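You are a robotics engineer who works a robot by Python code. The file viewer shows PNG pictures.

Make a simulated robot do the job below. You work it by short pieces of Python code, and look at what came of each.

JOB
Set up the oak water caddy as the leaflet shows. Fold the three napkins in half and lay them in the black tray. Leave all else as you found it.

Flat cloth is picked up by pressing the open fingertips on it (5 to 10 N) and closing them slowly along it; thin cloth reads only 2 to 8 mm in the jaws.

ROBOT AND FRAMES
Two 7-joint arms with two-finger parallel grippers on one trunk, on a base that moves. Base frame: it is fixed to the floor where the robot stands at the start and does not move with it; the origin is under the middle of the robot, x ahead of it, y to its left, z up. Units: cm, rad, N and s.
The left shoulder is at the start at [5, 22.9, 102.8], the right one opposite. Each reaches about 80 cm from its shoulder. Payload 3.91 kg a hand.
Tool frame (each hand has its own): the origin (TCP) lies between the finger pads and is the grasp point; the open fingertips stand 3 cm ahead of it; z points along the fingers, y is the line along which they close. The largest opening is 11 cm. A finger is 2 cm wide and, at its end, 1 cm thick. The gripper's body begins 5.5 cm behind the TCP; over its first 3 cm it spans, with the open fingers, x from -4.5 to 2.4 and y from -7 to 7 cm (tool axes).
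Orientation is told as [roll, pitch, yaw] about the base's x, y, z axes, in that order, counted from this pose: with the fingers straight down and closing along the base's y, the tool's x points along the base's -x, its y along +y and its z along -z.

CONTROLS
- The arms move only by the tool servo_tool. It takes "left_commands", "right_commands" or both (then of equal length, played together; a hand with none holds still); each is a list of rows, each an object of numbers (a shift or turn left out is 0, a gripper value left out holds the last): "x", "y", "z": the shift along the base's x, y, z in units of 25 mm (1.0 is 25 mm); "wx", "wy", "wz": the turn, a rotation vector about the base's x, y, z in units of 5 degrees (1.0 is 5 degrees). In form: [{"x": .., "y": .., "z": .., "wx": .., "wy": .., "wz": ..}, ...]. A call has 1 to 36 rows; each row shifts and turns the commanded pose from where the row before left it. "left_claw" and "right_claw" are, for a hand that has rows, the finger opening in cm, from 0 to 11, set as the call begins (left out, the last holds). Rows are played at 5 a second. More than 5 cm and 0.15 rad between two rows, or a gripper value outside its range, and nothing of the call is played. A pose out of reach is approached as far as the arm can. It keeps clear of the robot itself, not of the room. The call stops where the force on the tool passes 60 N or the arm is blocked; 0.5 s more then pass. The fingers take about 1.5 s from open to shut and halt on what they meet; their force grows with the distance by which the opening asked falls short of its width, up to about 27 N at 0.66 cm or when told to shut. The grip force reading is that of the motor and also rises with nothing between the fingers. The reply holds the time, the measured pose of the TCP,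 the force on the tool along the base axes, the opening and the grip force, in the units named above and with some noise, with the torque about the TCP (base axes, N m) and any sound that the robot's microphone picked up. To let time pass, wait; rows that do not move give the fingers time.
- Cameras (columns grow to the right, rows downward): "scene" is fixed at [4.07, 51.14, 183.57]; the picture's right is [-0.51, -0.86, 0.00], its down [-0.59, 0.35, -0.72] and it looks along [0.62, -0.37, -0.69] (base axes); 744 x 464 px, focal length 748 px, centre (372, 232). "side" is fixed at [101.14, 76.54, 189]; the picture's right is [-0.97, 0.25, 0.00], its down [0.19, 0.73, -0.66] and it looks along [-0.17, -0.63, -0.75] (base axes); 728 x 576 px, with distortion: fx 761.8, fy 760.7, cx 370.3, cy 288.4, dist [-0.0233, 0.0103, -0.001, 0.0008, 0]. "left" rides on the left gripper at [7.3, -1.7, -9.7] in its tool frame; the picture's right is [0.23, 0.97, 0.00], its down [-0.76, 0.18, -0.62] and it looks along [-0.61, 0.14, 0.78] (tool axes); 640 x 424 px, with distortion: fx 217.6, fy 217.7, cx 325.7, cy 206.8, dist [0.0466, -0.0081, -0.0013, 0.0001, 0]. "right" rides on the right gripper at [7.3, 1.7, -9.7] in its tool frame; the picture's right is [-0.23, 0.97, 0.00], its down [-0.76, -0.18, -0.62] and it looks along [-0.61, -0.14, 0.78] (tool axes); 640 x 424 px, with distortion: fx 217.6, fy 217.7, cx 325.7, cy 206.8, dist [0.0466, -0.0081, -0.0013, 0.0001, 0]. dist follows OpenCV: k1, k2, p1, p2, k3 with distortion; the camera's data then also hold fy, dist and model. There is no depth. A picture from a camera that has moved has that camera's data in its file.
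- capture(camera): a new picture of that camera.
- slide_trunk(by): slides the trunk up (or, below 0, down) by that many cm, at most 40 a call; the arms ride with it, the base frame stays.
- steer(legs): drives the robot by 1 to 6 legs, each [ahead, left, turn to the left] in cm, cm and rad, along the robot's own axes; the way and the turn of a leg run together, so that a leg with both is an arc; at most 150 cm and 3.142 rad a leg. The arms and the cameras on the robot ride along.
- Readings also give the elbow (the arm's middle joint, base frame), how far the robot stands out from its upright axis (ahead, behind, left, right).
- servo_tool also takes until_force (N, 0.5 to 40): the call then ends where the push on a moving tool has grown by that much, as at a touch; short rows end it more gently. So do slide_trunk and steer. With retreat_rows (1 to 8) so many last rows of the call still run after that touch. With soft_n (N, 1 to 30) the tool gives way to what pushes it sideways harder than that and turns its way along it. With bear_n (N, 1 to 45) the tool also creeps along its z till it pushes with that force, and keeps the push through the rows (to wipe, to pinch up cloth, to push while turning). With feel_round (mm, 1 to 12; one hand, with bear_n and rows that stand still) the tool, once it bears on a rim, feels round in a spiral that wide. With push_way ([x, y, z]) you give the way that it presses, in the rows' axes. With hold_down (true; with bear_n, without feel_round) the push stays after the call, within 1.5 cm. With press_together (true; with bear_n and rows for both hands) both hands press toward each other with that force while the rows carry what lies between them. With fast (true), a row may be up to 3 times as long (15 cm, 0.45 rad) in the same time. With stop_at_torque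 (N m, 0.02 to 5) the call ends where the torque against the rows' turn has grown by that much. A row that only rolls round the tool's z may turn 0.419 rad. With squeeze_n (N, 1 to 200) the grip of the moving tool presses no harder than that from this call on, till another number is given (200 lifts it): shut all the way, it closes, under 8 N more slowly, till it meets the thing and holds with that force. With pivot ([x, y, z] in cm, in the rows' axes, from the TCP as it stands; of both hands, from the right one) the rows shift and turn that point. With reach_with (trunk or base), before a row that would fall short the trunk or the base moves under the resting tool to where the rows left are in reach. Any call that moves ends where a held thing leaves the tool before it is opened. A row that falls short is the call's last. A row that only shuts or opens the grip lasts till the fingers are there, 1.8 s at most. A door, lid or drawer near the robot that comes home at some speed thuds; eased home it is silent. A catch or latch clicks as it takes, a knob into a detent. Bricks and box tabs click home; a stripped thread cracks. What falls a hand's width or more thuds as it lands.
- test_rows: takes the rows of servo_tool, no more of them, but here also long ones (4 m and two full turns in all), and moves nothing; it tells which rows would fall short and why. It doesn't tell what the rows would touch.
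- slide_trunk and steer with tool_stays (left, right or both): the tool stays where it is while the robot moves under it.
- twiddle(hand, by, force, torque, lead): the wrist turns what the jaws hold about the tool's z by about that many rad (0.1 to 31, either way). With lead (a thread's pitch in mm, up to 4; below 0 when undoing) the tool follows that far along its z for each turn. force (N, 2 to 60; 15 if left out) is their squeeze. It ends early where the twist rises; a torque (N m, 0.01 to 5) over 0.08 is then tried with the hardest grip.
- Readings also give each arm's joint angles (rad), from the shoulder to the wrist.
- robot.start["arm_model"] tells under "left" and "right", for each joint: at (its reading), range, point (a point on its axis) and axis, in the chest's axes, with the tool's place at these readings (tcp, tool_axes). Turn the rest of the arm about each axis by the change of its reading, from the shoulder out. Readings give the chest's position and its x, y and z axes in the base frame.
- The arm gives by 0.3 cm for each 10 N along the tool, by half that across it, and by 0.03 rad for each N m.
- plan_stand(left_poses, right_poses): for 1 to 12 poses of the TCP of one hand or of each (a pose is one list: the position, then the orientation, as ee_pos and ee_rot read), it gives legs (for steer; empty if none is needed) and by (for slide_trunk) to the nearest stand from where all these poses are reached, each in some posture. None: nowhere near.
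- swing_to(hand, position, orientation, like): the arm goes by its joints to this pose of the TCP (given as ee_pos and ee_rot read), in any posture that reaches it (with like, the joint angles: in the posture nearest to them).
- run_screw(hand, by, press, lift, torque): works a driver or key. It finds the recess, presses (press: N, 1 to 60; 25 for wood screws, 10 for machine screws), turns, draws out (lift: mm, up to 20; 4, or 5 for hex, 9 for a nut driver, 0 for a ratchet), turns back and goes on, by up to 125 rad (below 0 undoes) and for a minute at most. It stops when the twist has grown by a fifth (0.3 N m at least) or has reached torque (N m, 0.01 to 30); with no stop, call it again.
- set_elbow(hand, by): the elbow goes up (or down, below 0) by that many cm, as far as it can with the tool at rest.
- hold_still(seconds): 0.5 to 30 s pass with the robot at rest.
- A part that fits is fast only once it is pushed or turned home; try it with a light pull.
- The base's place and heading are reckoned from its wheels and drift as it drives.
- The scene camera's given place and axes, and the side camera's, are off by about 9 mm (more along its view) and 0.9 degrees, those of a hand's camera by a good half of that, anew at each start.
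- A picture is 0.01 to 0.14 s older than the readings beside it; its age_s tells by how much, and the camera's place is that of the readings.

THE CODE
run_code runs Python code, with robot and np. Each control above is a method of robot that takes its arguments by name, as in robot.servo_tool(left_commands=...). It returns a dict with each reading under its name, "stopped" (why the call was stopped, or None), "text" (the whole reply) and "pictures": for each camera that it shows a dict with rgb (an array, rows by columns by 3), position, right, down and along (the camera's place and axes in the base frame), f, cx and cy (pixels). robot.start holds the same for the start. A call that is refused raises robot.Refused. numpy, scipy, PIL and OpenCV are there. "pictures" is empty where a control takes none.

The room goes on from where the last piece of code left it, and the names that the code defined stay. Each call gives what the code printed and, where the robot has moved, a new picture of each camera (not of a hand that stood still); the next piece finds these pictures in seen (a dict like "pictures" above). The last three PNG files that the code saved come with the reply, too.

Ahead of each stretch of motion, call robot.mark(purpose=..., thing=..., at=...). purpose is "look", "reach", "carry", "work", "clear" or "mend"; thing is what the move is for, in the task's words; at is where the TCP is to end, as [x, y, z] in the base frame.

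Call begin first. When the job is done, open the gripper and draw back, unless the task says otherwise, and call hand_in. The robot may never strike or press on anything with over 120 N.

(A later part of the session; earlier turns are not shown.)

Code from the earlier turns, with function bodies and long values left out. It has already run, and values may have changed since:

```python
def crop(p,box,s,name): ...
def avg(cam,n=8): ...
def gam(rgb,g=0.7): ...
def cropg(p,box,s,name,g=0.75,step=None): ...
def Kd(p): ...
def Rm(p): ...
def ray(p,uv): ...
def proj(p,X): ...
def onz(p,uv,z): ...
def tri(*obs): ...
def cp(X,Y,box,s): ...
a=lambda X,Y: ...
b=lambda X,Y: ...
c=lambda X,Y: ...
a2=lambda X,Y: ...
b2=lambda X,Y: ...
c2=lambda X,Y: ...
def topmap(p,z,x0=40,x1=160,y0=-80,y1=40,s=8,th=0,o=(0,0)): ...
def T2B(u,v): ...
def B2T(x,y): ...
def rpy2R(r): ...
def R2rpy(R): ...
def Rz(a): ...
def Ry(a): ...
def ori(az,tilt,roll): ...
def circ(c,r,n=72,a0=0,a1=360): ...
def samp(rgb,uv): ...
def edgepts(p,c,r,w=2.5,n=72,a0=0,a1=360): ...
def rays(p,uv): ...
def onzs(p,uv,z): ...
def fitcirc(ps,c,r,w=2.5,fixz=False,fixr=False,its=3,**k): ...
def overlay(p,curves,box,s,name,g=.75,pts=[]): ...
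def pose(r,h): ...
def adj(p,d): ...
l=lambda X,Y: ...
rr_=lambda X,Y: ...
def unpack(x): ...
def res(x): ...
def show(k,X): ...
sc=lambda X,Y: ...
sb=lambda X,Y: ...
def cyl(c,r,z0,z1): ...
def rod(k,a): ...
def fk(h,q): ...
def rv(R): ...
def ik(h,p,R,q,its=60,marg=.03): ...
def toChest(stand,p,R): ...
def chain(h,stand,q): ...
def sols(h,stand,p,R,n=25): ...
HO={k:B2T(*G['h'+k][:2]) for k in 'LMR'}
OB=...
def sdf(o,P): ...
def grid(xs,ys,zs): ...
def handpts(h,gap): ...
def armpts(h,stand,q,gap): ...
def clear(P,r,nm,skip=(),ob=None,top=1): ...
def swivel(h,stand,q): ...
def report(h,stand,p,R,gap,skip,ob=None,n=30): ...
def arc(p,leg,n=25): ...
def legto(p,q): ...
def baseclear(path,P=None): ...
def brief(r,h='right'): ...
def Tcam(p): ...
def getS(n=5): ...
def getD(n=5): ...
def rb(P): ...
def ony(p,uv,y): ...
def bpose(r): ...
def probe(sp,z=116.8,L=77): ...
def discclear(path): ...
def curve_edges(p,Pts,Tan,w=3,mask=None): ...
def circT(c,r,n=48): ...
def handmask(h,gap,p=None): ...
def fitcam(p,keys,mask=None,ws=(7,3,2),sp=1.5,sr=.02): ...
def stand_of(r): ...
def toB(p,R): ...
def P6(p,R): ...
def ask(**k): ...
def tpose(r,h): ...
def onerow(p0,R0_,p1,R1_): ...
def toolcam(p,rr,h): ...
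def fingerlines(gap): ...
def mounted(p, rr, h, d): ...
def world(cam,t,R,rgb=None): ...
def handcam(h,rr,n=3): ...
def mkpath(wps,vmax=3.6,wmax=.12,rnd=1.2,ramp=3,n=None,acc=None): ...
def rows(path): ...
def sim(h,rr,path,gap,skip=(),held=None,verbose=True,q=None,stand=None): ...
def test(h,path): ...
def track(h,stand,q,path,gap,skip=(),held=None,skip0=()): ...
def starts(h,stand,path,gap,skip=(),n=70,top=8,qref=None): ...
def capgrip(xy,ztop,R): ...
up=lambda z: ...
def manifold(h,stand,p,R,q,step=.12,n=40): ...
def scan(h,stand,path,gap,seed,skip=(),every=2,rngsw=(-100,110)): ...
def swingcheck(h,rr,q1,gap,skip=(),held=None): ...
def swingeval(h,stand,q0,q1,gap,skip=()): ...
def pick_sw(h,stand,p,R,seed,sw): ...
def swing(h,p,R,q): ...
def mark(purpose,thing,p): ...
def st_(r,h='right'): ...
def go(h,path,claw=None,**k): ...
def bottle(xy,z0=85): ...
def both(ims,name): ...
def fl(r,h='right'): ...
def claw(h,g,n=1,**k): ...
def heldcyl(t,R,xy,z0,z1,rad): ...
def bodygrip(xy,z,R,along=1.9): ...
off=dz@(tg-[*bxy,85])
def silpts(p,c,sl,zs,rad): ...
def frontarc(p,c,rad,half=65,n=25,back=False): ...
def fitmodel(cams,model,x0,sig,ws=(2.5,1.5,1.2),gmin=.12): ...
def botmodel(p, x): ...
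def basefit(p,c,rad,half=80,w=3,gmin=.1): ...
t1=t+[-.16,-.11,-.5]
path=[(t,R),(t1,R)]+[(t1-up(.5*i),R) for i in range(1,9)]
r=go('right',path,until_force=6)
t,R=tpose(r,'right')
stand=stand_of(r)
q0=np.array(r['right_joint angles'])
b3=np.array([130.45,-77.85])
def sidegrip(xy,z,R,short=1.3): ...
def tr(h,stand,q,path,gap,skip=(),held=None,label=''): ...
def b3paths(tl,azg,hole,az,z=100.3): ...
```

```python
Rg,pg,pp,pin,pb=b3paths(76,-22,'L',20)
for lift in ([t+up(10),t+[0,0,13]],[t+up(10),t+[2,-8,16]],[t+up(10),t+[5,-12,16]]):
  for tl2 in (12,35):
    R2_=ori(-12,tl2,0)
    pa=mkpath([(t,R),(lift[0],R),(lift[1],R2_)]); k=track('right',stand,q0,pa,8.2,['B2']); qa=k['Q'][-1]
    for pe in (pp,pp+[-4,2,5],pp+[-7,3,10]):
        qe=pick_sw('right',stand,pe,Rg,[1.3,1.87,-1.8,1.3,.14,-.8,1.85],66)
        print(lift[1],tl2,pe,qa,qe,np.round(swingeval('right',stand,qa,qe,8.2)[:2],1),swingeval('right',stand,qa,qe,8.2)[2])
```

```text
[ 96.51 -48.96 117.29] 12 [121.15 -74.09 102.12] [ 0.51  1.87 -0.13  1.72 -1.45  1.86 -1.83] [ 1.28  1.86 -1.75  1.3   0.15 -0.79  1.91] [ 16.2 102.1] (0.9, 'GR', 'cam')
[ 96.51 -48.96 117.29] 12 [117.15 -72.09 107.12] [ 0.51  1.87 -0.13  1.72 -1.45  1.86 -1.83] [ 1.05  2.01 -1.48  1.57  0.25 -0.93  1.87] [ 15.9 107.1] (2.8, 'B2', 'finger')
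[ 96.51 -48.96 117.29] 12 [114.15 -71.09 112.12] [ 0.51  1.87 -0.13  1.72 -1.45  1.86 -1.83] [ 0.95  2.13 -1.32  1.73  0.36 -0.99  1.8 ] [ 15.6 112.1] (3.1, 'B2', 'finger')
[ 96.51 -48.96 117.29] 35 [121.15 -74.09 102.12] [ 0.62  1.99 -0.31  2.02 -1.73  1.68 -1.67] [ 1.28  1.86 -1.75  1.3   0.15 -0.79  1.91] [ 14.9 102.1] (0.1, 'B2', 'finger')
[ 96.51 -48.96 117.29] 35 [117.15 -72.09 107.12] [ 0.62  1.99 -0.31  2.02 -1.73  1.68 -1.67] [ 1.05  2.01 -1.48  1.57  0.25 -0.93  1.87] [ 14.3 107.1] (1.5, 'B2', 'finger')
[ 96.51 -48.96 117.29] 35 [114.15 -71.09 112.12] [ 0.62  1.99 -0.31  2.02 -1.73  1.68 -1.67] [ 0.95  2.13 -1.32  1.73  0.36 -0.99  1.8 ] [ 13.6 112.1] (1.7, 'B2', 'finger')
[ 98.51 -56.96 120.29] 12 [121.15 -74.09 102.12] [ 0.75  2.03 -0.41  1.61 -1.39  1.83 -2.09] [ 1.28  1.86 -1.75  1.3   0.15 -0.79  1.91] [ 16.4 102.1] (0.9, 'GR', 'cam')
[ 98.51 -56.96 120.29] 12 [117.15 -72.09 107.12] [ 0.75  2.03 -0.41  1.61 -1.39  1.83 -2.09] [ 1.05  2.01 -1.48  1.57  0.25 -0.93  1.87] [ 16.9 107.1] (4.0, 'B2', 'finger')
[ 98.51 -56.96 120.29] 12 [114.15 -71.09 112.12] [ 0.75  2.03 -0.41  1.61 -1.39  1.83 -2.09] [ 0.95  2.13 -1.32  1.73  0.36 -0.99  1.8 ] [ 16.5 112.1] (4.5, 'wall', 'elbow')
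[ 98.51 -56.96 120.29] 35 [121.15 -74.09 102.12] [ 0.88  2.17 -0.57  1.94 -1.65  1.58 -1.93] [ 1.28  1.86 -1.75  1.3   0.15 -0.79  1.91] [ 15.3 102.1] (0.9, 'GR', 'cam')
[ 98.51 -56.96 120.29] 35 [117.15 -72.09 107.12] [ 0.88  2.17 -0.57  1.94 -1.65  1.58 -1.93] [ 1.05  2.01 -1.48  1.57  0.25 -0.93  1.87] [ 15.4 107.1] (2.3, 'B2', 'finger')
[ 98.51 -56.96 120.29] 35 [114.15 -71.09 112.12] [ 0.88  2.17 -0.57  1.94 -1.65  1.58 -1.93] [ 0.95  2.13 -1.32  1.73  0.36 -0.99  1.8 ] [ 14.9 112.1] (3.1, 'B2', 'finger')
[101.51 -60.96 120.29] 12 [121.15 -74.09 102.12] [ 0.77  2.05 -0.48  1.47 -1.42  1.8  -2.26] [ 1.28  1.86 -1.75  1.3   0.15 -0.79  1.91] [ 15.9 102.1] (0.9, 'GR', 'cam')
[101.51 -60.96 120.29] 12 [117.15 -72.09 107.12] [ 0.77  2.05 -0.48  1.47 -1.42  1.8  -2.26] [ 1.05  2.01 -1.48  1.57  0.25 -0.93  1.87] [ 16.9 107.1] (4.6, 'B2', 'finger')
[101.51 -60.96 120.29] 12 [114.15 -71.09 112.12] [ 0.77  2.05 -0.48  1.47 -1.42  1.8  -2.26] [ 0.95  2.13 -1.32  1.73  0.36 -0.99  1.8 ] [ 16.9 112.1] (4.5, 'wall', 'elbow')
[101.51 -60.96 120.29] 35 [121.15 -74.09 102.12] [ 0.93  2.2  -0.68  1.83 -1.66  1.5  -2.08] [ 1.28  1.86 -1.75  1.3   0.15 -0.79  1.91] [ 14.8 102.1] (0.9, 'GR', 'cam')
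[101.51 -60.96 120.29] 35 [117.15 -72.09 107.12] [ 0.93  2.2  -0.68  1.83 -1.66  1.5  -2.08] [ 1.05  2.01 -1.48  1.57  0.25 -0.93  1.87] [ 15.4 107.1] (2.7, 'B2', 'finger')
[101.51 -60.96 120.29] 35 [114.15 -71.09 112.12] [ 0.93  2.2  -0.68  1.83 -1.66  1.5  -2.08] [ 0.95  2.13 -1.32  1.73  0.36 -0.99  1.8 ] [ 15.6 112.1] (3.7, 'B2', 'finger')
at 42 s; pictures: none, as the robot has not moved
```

```python
pl=t+[.5,-3,16]; pa=mkpath([(t,R),(t+up(11),R),(pl,R)],vmax=3); qa=track('right',stand,q0,pa,8.2,['B2'])['Q'][-1]
best=[]
for pe in ([114,-71,116],[112,-69,118],[115,-70,119],[116,-71,114]):
  for sw in (55,66):
    pe=np.array(pe,float); qe=pick_sw('right',stand,pe,Rg,[1.,2.1,-1.3,1.7,.3,-1,1.85],sw); ev=swingeval('right',stand,qa,qe,8.2)
    k=track('right',stand,qe,mkpath([(pe,Rg),(pp+[-1,.5,3],Rg),(pp,Rg)])+pin+pb,6,['B3'])
    print(pe,sw,qe,np.round(ev[:2],1),ev[2],(round(k['mg'],2),round(k['sp'],2),k['cl'],k['Q'][-1]) if k else None)
mark('clear','water bottle',pl)
r=claw('right',8.2); st_(r)
r=go('right',mkpath([tpose(r,'right'),(t+up(11),R),(pl,R)],vmax=3)); st_(r)
```

```text
[114. -71. 116.] 55 [ 0.68  2.23 -1.15  1.73  0.5  -0.92  1.87] [ 15.9 116. ] (5.1, 'B2', 'finger') (np.float64(0.28), np.float64(0.15), (5.6, 'wall', 'elbow'), array([-0.8 ,  2.09,  0.22,  2.17,  0.15, -1.42,  2.28]))
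[114. -71. 116.] 66 [ 0.86  2.19 -1.19  1.73  0.47 -0.98  1.74] [ 16.4 116. ] (4.8, 'wall', 'elbow') (np.float64(0.26), np.float64(0.3), (4.4, 'wall', 'elbow'), array([ 0.18,  1.18, -0.36,  2.17, -0.15, -1.42,  1.45]))
[112. -69. 118.] 55 [ 0.64  2.29 -1.07  1.82  0.56 -0.98  1.86] [ 16. 118.] (5.5, 'B2', 'finger') (np.float64(0.27), np.float64(0.15), (6.0, 'wall', 'elbow'), array([-0.79,  2.11,  0.2 ,  2.17,  0.16, -1.41,  2.31]))
[112. -69. 118.] 66 [ 0.86  2.22 -1.11  1.82  0.52 -1.06  1.7 ] [ 16.9 118. ] (4.6, 'wall', 'elbow') (np.float64(0.26), np.float64(0.3), (4.4, 'wall', 'elbow'), array([ 0.18,  1.18, -0.37,  2.17, -0.15, -1.42,  1.45]))
[115. -70. 119.] 55 [ 0.57  2.26 -1.03  1.68  0.6  -0.89  1.81] [ 16.8 118.8] (5.5, 'B2', 'finger') (np.float64(0.28), np.float64(0.15), (6.4, 'wall', 'elbow'), array([-0.78,  2.14,  0.17,  2.17,  0.17, -1.41,  2.34]))
[115. -70. 119.] 66 [ 0.79  2.18 -1.06  1.68  0.56 -0.98  1.65] [ 17.8 119. ] (5.7, 'wall', 'elbow') (np.float64(0.28), np.float64(0.24), (4.7, 'wall', 'elbow'), array([-0.83,  2.03,  0.28,  2.17,  0.13, -1.43,  2.22]))
[116. -71. 114.] 55 [ 0.62  2.16 -1.15  1.65  0.46 -0.89  1.92] [ 16.4 114. ] (4.6, 'B2', 'finger') (np.float64(0.28), np.float64(0.15), (6.2, 'wall', 'elbow'), array([-0.78,  2.13,  0.18,  2.17,  0.16, -1.41,  2.32]))
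[116. -71. 114.] 66 [ 0.9   2.1  -1.23  1.65  0.42 -0.96  1.73] [ 16.8 114. ] (5.3, 'B2', 'finger') (np.float64(0.28), np.float64(0.18), (4.3, 'wall', 'elbow'), array([ 0.28,  1.25, -0.51,  2.17, -0.12, -1.43,  1.53]))
right stop: None | t 42.4 | T [ 96.5  -49.01 104.32] z [0.2, -0.043, -0.979] gap 8.19 grip 0.0 F [0.24 0.14 0.  ] M [-0.01  0.02 -0.01] 
   q [ 0.67  1.91 -0.69  1.9  -1.52  1.45 -1.76] sw 77 elbow [ 78.77 -74.8  124.9 ] stand [ 32.87 -49.2   60.27 116.72]
   ['left_mean force: [-0.04, 0.18, 0.46]', 'right_mean force: [0.01, 0.2, -1.08]', "right joints allow a turn about the tool's z of: [4.712, -1.222]"]
right stop: None | t 44.6 | T [ 97.02 -52.   120.35] z [0.208, -0.039, -0.977] gap 8.19 grip 0.0 F [ 0.13  0.48 -0.2 ] M [-0.08  0.01 -0.02] 
   q [ 0.52  2.08 -0.26  1.66 -1.29  1.74 -1.97] sw 82 elbow [ 76.13 -74.64 130.5 ] stand [ 32.88 -49.21  60.27 116.77]
   ["right joints allow a turn about the tool's z of: [5.236, -1.047]"]
at 45 s; pictures: scene, right, side
```

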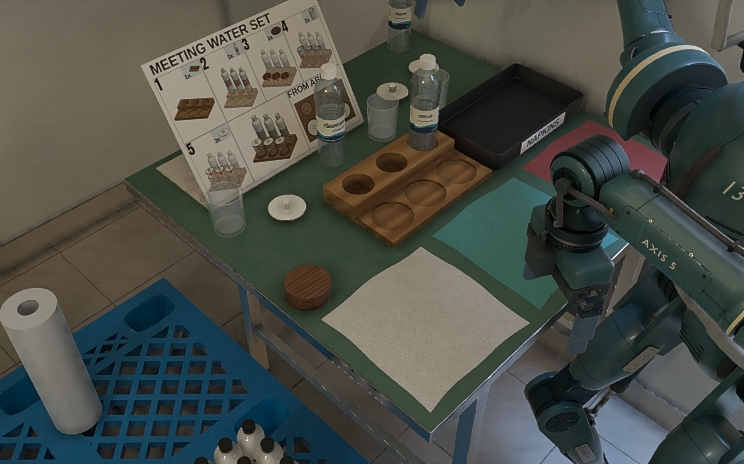

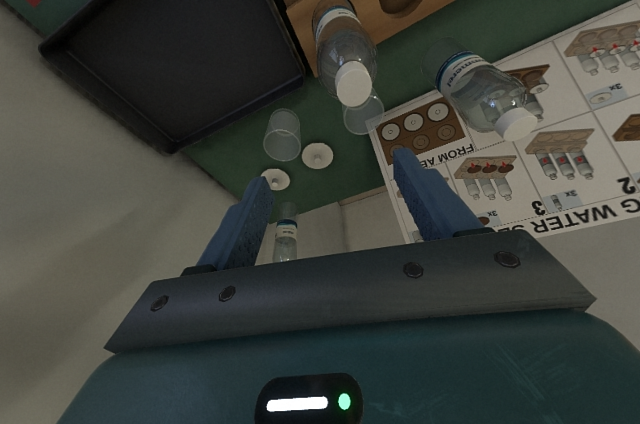

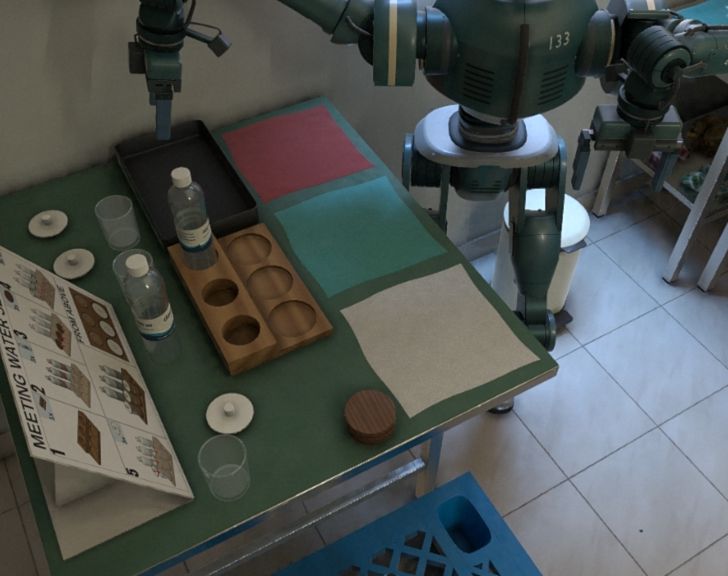

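```python
qa=np.array(r['right_joint angles']); pe=np.array([117,-71.5,115.]); opts=[]
for sw in (66,74,82,90):
    qe=pick_sw('right',stand,pe,Rg,[1.,2.1,-1.3,1.7,.3,-1,1.85],sw); ev=swingeval('right',stand,qa,qe,8.2)
    k=track('right',stand,qe,mkpath([(pe,Rg),(pp+[-.7,.3,4],Rg),(pp,Rg)])+pin+pb,6,['B3']); opts.append(qe)
    print(sw,qe,np.round(ev[:2],1),ev[2],(round(k['mg'],2),round(k['sp'],2),k['cl'],k['Q'][-1]) if k else None)
```

```text
66 [ 0.84  2.1  -1.19  1.59  0.46 -0.92  1.71] [ 16.3 115. ] (5.4, 'B2', 'finger') (np.float64(0.28), np.float64(0.37), (4.5, 'wall', 'elbow'), array([-0.84,  2.02,  0.29,  2.17,  0.12, -1.43,  2.21]))
74 [ 1.03  2.07 -1.25  1.59  0.43 -0.96  1.6 ] [ 16.7 115. ] (4.8, 'wall', 'elbow') (np.float64(0.28), np.float64(0.15), (4.2, 'wall', 'elbow'), array([ 0.64,  1.36, -0.94,  2.17, -0.07, -1.44,  1.68]))
82 [ 1.23  2.04 -1.33  1.59  0.4  -1.    1.49] [ 17. 115.] (4.2, 'wall', 'elbow') (np.float64(0.28), np.float64(0.15), (4.2, 'wall', 'elbow'), array([ 0.94,  1.39, -1.26,  2.17, -0.05, -1.45,  1.75]))
90 [ 1.47  2.02 -1.43  1.59  0.36 -1.04  1.37] [ 17.5 115. ] (3.9, 'wall', 'elbow') (np.float64(0.28), np.float64(0.19), (3.9, 'wall', 'elbow'), array([ 1.22,  1.4 , -1.57,  2.17, -0.03, -1.45,  1.8 ]))
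at 45 s; pictures: none, as the robot has not moved
```

```python
mark('reach','water bottle',pg)
r=swing('right',pe,Rg,opts[1]); st_(r)
if r['stopped'] is None and np.abs(np.array(r['right_joint angles'])-opts[1]).max()<.15:
    path=mkpath([tpose(r,'right'),(pp+[-.7,.3,4],Rg),(pp,Rg)],vmax=3); sim('right',r,path,9); test('right',path+pin[1:])
    r=go('right',path,9.0); st_(r)
    H9=handcam('right',r,4); S9=getS()
    both([overlay(H9,bottle(b3)+fl(r),(200,0,460,300),3,'a.png',g=.55),overlay(S9,bottle((130.8,-78.2))+fl(r),(370,0,470,90),7,'a.png',g=.55)],'a.png')
```

```text
right stop: None | t 49.2 | T [117.01 -71.47 114.96] z [0.898, -0.367, -0.243] gap 8.19 grip 0.1 F [-0.13 -0.48  0.1 ] M [ 0.01 -0.01  0.06] 
   q [ 1.04  2.06 -1.25  1.59  0.43 -0.97  1.59] sw 73 elbow [ 74.34 -79.65 123.79] stand [ 32.88 -49.19  60.27 116.65]
8 rows; ik err 0.000 end q [ 1.06  1.85 -1.62  1.3   0.18 -0.78  2.  ] sw 59 elbow [ 78.62 -76.41 119.86] [(0.9, 'GR', 'cam', 8), (4.8, 'wall', 'elbow', 0), (5.8, 'B3', 'finger', 8), (8.2, 'LB', 'cam', 8)]
test: every row is in reach
right stop: None | t 51.2 | T [121.11 -74.18 102.23] z [0.901, -0.362, -0.238] gap 9.01 grip 0.0 F [ 0.02 -0.32  0.1 ] M [0.   0.01 0.04] 
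   q [ 1.05  1.86 -1.62  1.3   0.17 -0.78  2.01] sw 59 elbow [ 78.54 -76.49 120.  ] stand [ 32.88 -49.19  60.27 116.65]
   ["right joints allow a turn about the tool's z of: [2.269, -6.283]"]
at 51 s; pictures: scene, right, side, a.png
```

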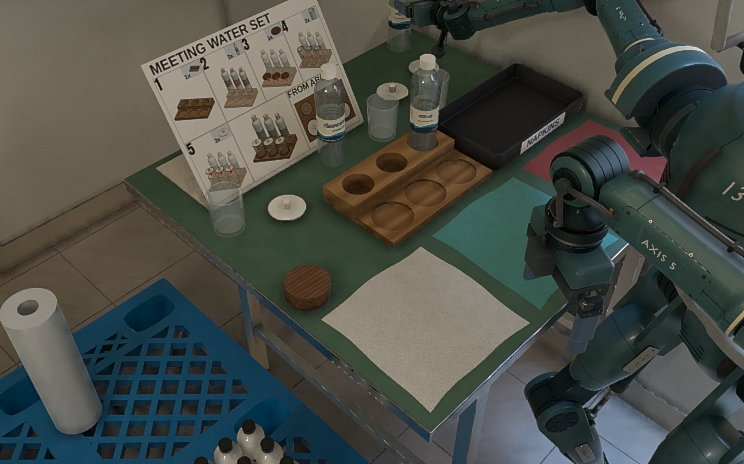

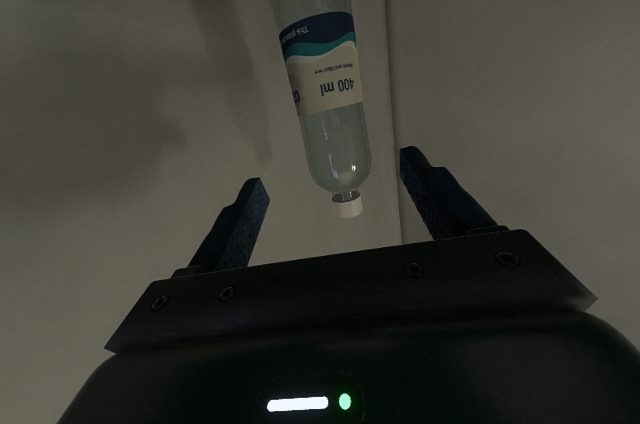

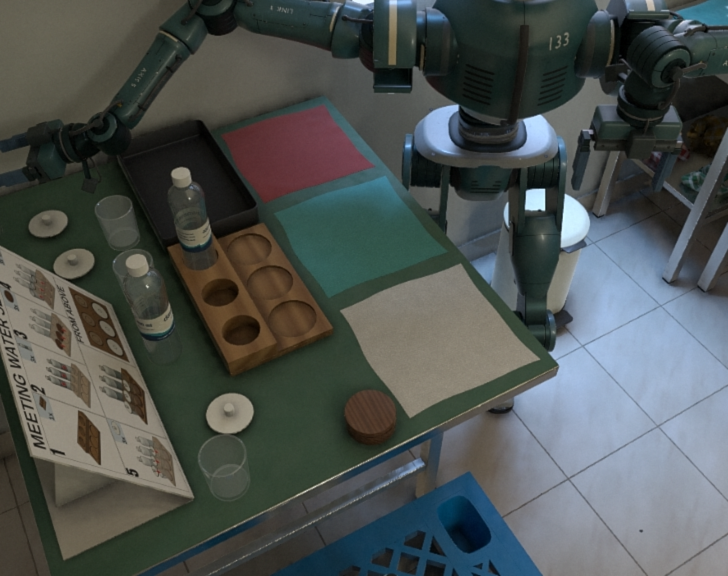

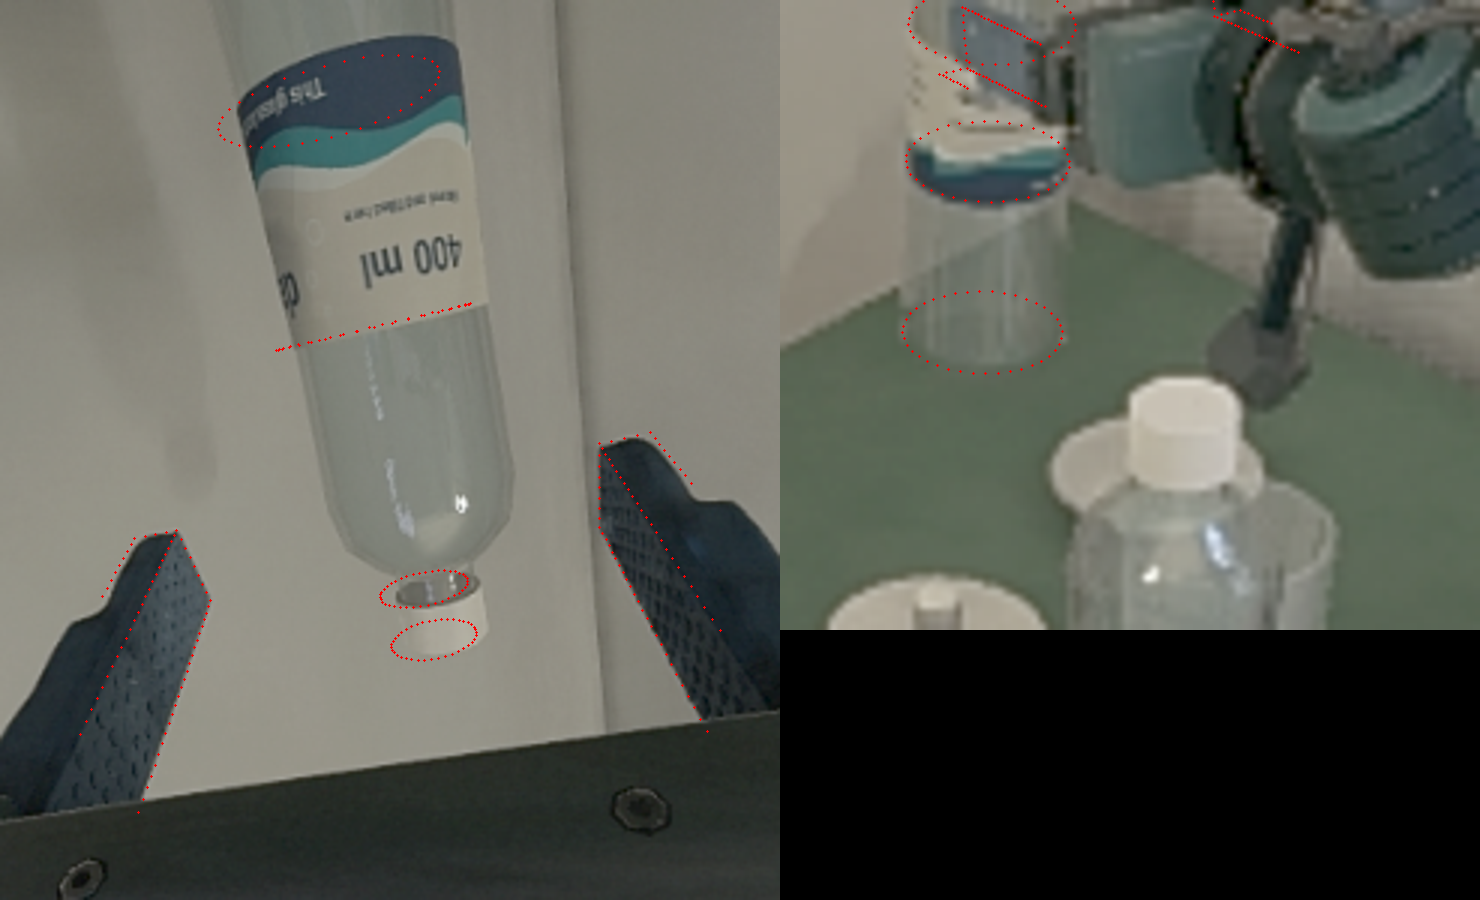

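```python
b3=np.array([130.62,-77.41]); pg=sidegrip(b3,100.2,Rg,1.2)
t,R=tpose(r,'right'); path=mkpath([(t,R),(pg-4*np.r_[Rg[:2,2],0]+up(.8),Rg),(pg,Rg)],vmax=2); sim('right',r,path,9,['B3']); test('right',path)
r=go('right',path); st_(r)
H10=handcam('right',r,2)
r=claw('right',0); st_(r); tg,Rg_=tpose(r,'right'); H11=handcam('right',r,2)
mark('carry','water bottle',np.r_[HO['L'],101.5])
r=go('right',mkpath([(tg,Rg_),(tg+[-.2,.1,2],Rg_)],vmax=.8)); st_(r)
H12=handcam('right',r,2)
both([cropg(x,(220,0,440,290),2.4,'a.png',g=.5) for x in (H10,H11,H12)],'a.png')
```

```text
8 rows; ik err 0.000 end q [ 1.02  1.49 -1.66  0.53  0.35 -0.37  1.88] sw 55 elbow [ 83.8  -68.19 114.15] [(1.0, 'GR', 'cam', 0), (5.0, 'LA', 'cam', 8), (5.8, 'back', 'finger', 8), (6.4, 'LB', 'cam', 5)]
test: every row is in reach
right stop: None | t 53.2 | T [129.48 -76.88 100.38] z [0.901, -0.358, -0.245] gap 9.01 grip 0.0 F [-0.05 -0.19  0.2 ] M [0.01 0.02 0.03] 
   q [ 1.    1.49 -1.64  0.53  0.34 -0.37  1.88] sw 55 elbow [ 83.74 -68.39 114.19] stand [ 32.89 -49.19  60.27 116.65]
   ["right joints allow a turn about the tool's z of: [1.047, -5.061]"]
right stop: None | t 54.4 | T [129.49 -76.95 100.49] z [0.901, -0.359, -0.245] gap 5.98 grip 27.1 F [ 0.29 -0.49  0.  ] M [-0.01 -0.04  0.05] 
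   q [ 1.01  1.49 -1.64  0.53  0.35 -0.37  1.87] sw 55 elbow [ 83.78 -68.26 114.2 ] stand [ 32.89 -49.19  60.27 116.65]
   ['left_mean force: [0.0, -0.24, 0.66]', 'right_mean force: [0.32, -0.34, 0.09]', "right joints allow a turn about the tool's z of: [1.047, -5.061]"]
right stop: None | t 56.5 | T [129.27 -76.83 102.37] z [0.901, -0.357, -0.248] gap 5.98 grip 26.9 F [-0.1  -0.39 -7.  ] M [0.03 0.04 0.03] 
   q [ 1.06  1.56 -1.59  0.63  0.36 -0.42  1.77] sw 60 elbow [ 83.18 -69.76 115.41] stand [ 32.97 -49.21  60.27 116.64]
   ["right joints allow a turn about the tool's z of: [1.222, -4.712]"]
at 57 s; pictures: scene, right, side, a.png
```

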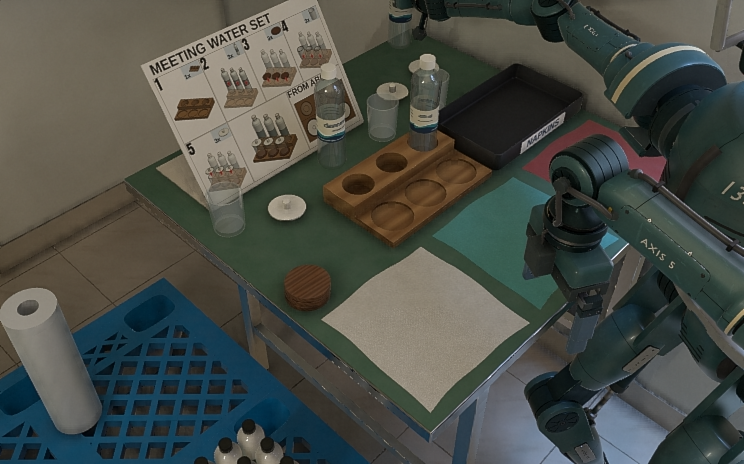

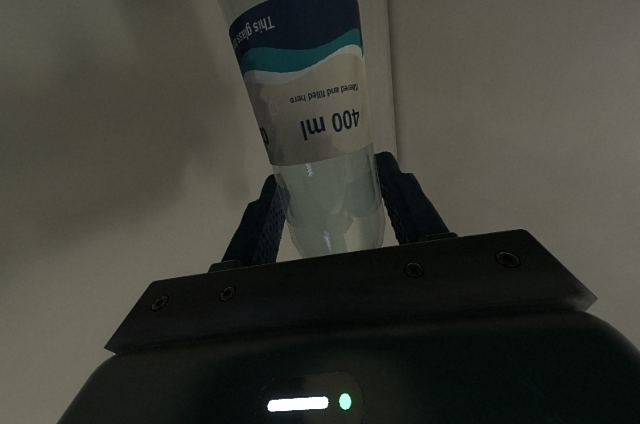

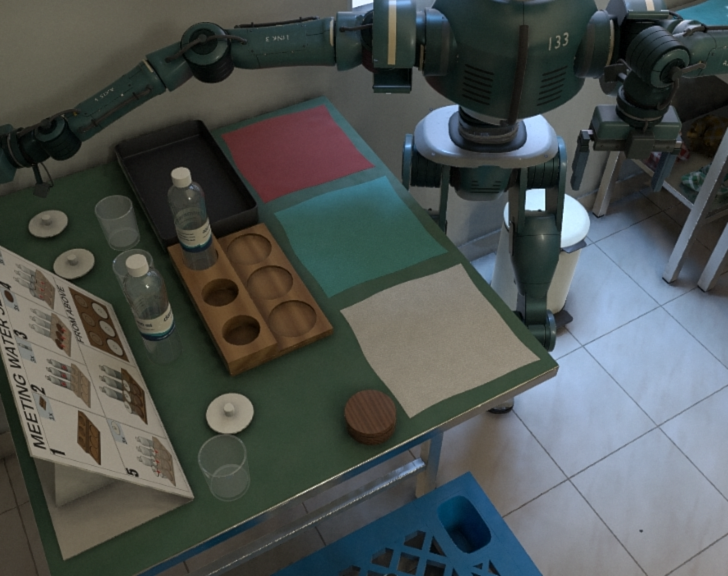

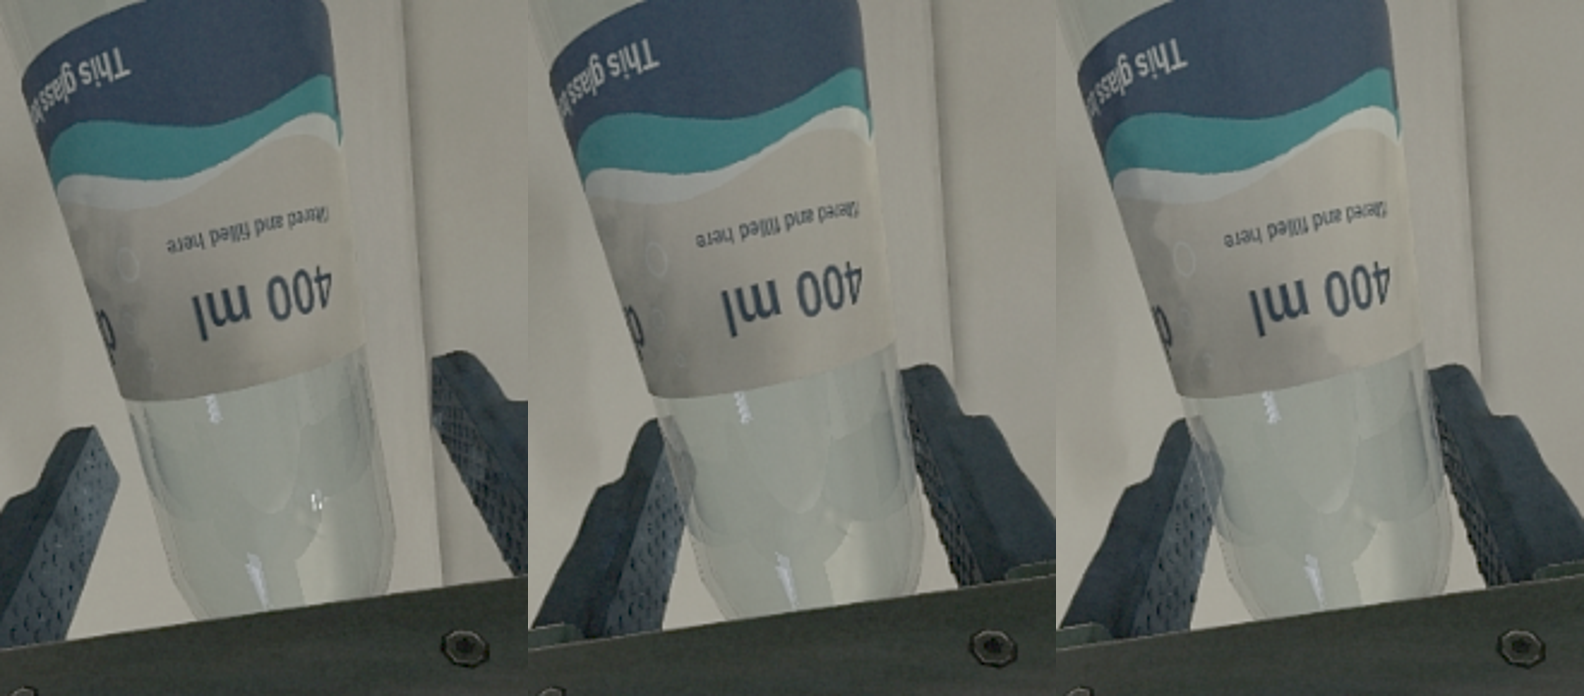

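```python
t,R=tpose(r,'right'); hb=heldcyl(tg,Rg_,b3,85,104,3.0)
az=42; m=lambda f:Rz(np.radians(az)*f)@Rg_; off=Rz(np.radians(az))@(tg-[*b3,85]); Rp=m(1)
ph=np.r_[HO['L']+[-.2,.1],90.2]+off
path=mkpath([(t,R),(t+[-2,.6,7],Rg_),(np.array([115,-65,124.]),m(.35)),(np.r_[ph[:2]+[6,-17],129],m(.75)),(np.r_[ph[:2]+[0,-1],127.5],m(.97)),(np.r_[ph[:2],118.],Rp),(ph,Rp)],vmax=3.1,ramp=4,rnd=1.6)
sim('right',r,path,6,['B3','table','cadH','cadL'],held=hb); print(track('right',stand,np.array(r['right_joint angles']),path,6)['mg']); test('right',path)
```

```text
34 rows; ik err 0.000 end q [ 0.53  1.35 -0.67  2.21  0.02 -1.47  1.53] sw 96 elbow [ 84.03 -66.42 110.5 ] [(3.6, 'wall', 'elbow', 13), (4.1, 'LA', 'held', 2), (4.4, 'B2', 'held', 19), (6.6, 'back', 'finger', 0)]
0.2565663836336032
test: every row is in reach
at 57 s; pictures: scene, side
```

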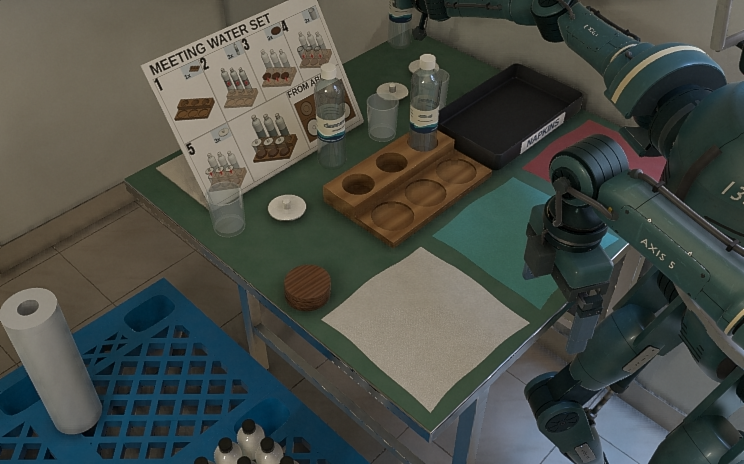

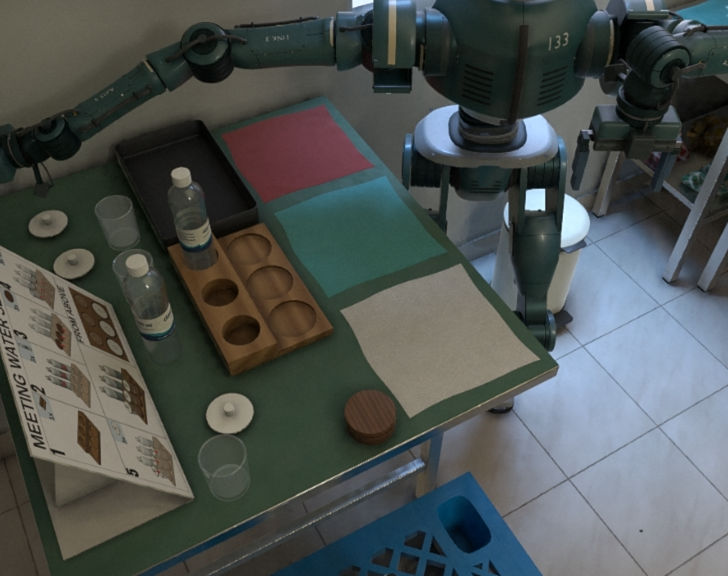

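```python
r=go('right',path); st_(r)
def lookhole(k,zb,guess=None):
    Dn,Sn=getD(),getS(); g=HO[k] if guess is None else guess; c=np.r_[HO[k],88.95]
    u,v=proj(Dn,c)[0].astype(int); u2,v2=proj(Sn,c)[0].astype(int)
    cur=lambda p:[circ(c,3.16,60),frontarc(p,np.r_[g,zb+.25],2.85,85)[0],silpts(p,np.r_[g,zb],[0,0],zb+np.linspace(1,16,16),2.93)[0]]
    both([overlay(Dn,cur(Dn),(u-42,v-85,u+28,v+22),9.5,'a.png',g=.55),overlay(Sn,cur(Sn),(u2-32,v2-85,u2+32,v2+22),9.5,'a.png',g=.55)],'a.png')
    for z in (zb,zb+.25,zb+.5): print(round(z,2),'scene',basefit(Sn,[*g,z],2.85,w=1.8)-HO[k],'side',basefit(Dn,[*g,z],2.85,w=1.8)-HO[k])
    return Dn,Sn
D13,S13=lookhole('L',90.2)
```

```text
right stop: None | t 63.6 | T [ 95.84 -30.44 105.71] z [0.911, 0.334, -0.242] gap 5.98 grip 26.8 F [-0.08 -0.7  -7.1 ] M [-0.01  0.04  0.08] 
   q [ 0.63  1.37 -0.8   2.21  0.02 -1.47  1.57] sw 93 elbow [ 84.2  -66.28 111.59] stand [ 32.95 -49.18  60.27 116.78]
   ["right joints allow a turn about the tool's z of: [2.967, -4.712]"]
90.2 scene [ 0.29 -0.34] side [ 0.07 -0.47]
90.45 scene [ 0.08 -0.12] side [ 0.12 -0.27]
90.7 scene [-0.27 -0.15] side [ 0.17 -0.08]
at 64 s; pictures: scene, right, side, a.png
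```

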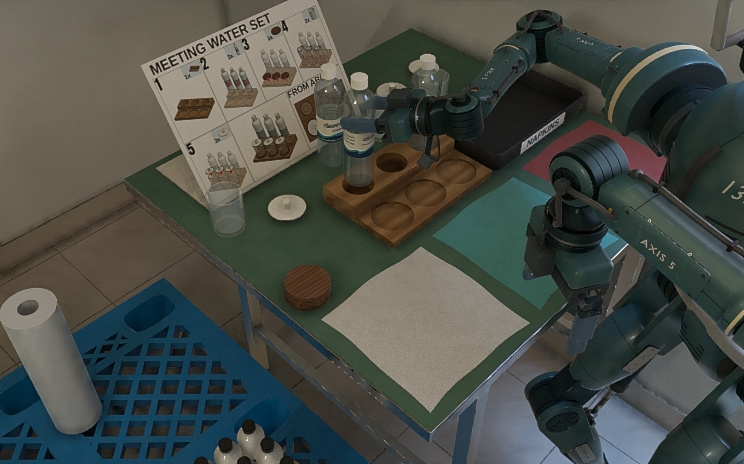

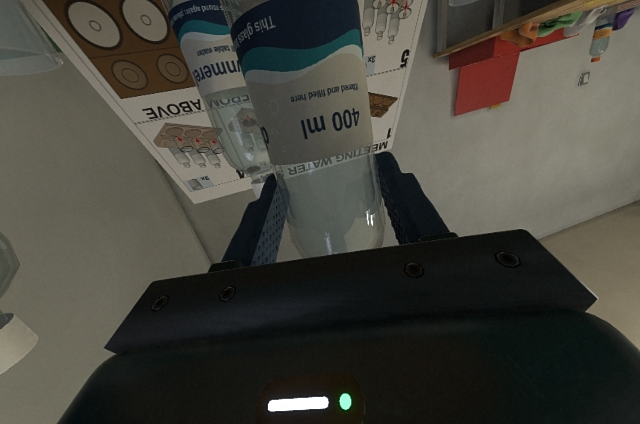

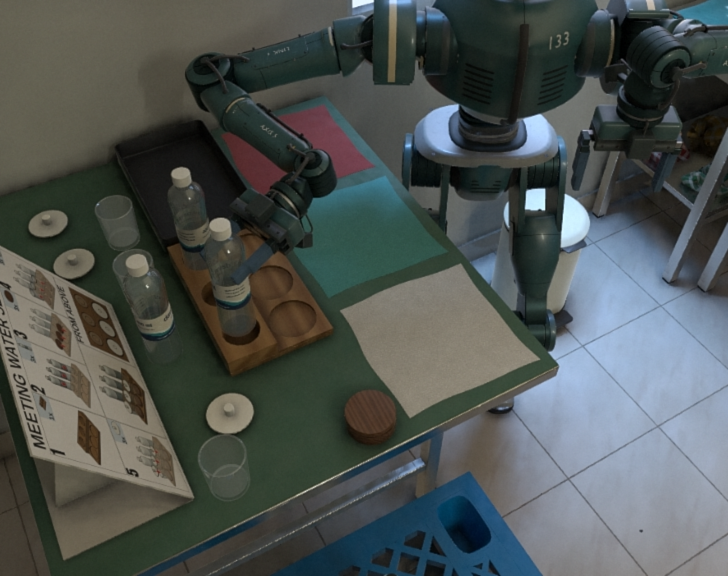

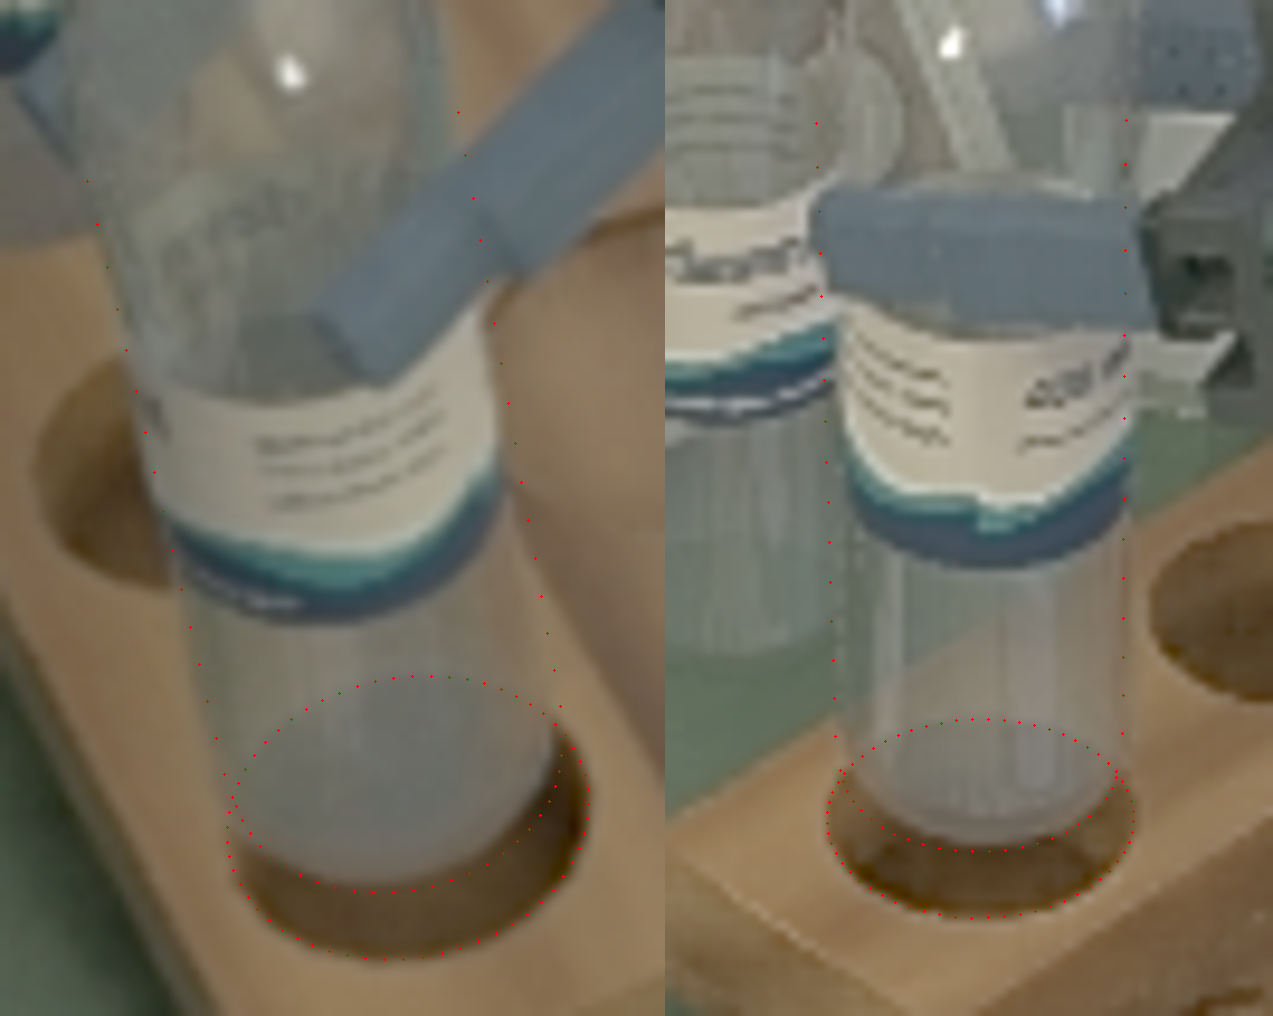

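```python
t,R=tpose(r,'right'); t1=t+[-.09,.27,-.6]
path=[(t,R),(t1,R)]+[(t1-up(.5*i),R) for i in range(1,9)]
r=go('right',path,until_force=6); st_(r); print('bottom z',tpose(r,'right')[0][2]-off[2])
```

```text
right stop: stopped in row 9 (right hand): the force on the tool changed by as much as was asked; the commanded pose now lies on the row's line, as far along as the tool got | t 66.3 | T [ 95.86 -30.17 101.7 ] z [0.911, 0.334, -0.24] gap 5.98 grip 26.6 F [ 0.39  0.31 -3.6 ] M [ 0.06 -0.05  0.07] 
   q [ 0.56  1.33 -0.84  2.16 -0.09 -1.45  1.65] sw 93 elbow [ 84.  -65.9 109.9] stand [ 32.91 -49.19  60.27 116.78]
   ["right joints allow a turn about the tool's z of: [2.793, -4.712]"]
bottom z 86.21000000000001
at 66 s; pictures: scene, right, side
```

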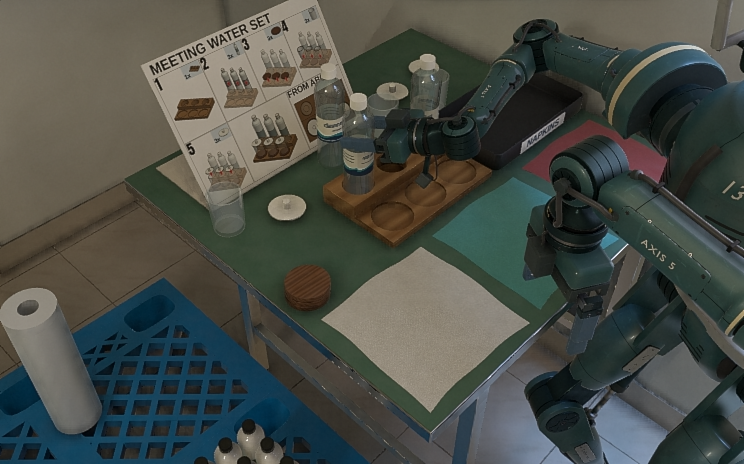

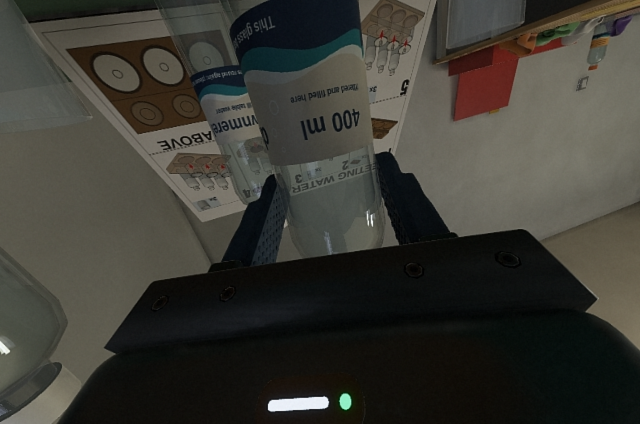

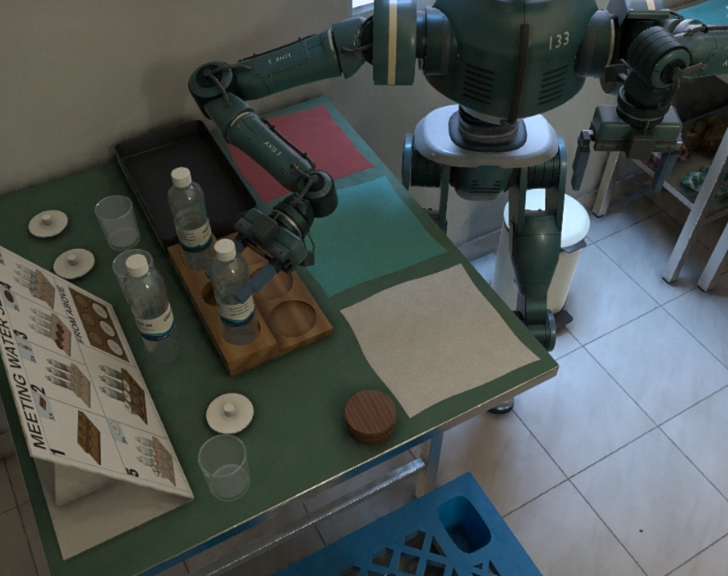

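```python
OB['B3']=('cyl',*HO['L'],3.0,86,108.9)
t,R=tpose(r,'right'); q0=np.array(r['right_joint angles']); stand=stand_of(r)
b1=np.array([109.3,-34.5])
for az in (10,0):
    Rg=ori(az,12,0); pg=bodygrip(b1,103.15,Rg); back=-np.r_[R[:2,2],0]
    pa=mkpath([(t,R),(t+2*back+up(5),R),(t+back*1+[1,-1,16],ori(17,58,0)),(np.array([103,-33,119.]),ori(az+3,28,0)),(pg+[-.3,0,11],Rg)],vmax=3.2)
    Q=tr('right',stand,q0,pa,8.2,label='%d reach'%az)
    Rp=Rz(np.radians(5-az))@Rg; off=Rz(np.radians(5-az))@(pg-[*b1,85]); ph=np.r_[HO['M'],90.1]+off
    Q=tr('right',stand,Q[-1],mkpath([pa[-1],(pg,Rg)]),8.2,['B1'],label='  down')
    pb=mkpath([(pg,Rg),(pg+up(5.8),Rg),(np.array([104,-39.3,109.2]),Rp),(ph+up(.8),Rp),(ph-up(4),Rp)],vmax=2)
    Q=tr('right',stand,Q[-1],pb,7.4,['B1','table','cadH','cadL'],heldcyl(pg,Rg,b1,85,104,3),label='  carry')
```

```text
10 reach mg 0.03 sp 0.19 15 rows; ik err 0.000 end q [ 1.53  1.01 -0.8   0.96  0.93 -1.97  0.6 ] sw 129 elbow [ 86.21 -53.4  117.49] [(0.7, 'B3', 'finger', 0), (3.5, 'B1', 'finger', 15), (6.0, 'B2', 'elbow', 10), (7.5, 'cadL', 'cam', 0)]
  down mg 0.04 sp 0.08 7 rows; ik err 0.000 end q [ 1.21  1.1  -0.77  1.09  1.05 -1.74  0.7 ] sw 117 elbow [ 86.07 -56.8  112.72] [(1.1, 'B3', 'cam', 7), (2.0, 'B2', 'fore', 7), (9.1, 'GM', 'finger', 7), (10.5, 'leaf', 'finger', 7)]
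  carry mg 0.08 sp 0.10 16 rows; ik err 0.000 end q [ 0.96  1.48 -0.73  1.79  1.37 -1.74  1.2 ] sw 100 elbow [ 84.05 -67.86 115.71] [(0.7, 'B2', 'body', 16), (0.8, 'B3', 'finger', 12), (2.1, 'leaf', 'held', 0), (4.9, 'GM', 'held', 8)]
0 reach mg 0.03 sp 0.18 16 rows; ik err 0.000 end q [ 1.61  1.02 -0.96  0.94  1.   -1.95  0.8 ] sw 123 elbow [ 86.18 -53.55 118.59] [(0.7, 'B3', 'finger', 0), (3.5, 'B1', 'finger', 16), (6.4, 'B2', 'elbow', 9), (7.5, 'cadL', 'cam', 0)]
  down mg 0.06 sp 0.07 7 rows; ik err 0.000 end q [ 1.31  1.12 -0.95  1.08  1.11 -1.72  0.9 ] sw 112 elbow [ 86.22 -56.72 114.02] [(0.7, 'B3', 'cam', 7), (2.8, 'B2', 'fore', 7), (9.1, 'GM', 'finger', 7), (11.2, 'leaf', 'finger', 7)]
  carry mg 0.13 sp 0.11 16 rows; ik err 0.000 end q [ 1.16  1.5  -0.94  1.79  1.39 -1.72  1.21] sw 99 elbow [ 84.01 -68.   116.31] [(0.7, 'B2', 'body', 16), (0.7, 'B3', 'cam', 0), (2.1, 'leaf', 'held', 0), (4.9, 'GM', 'held', 8)]
at 66 s; pictures: none, as the robot has not moved
```

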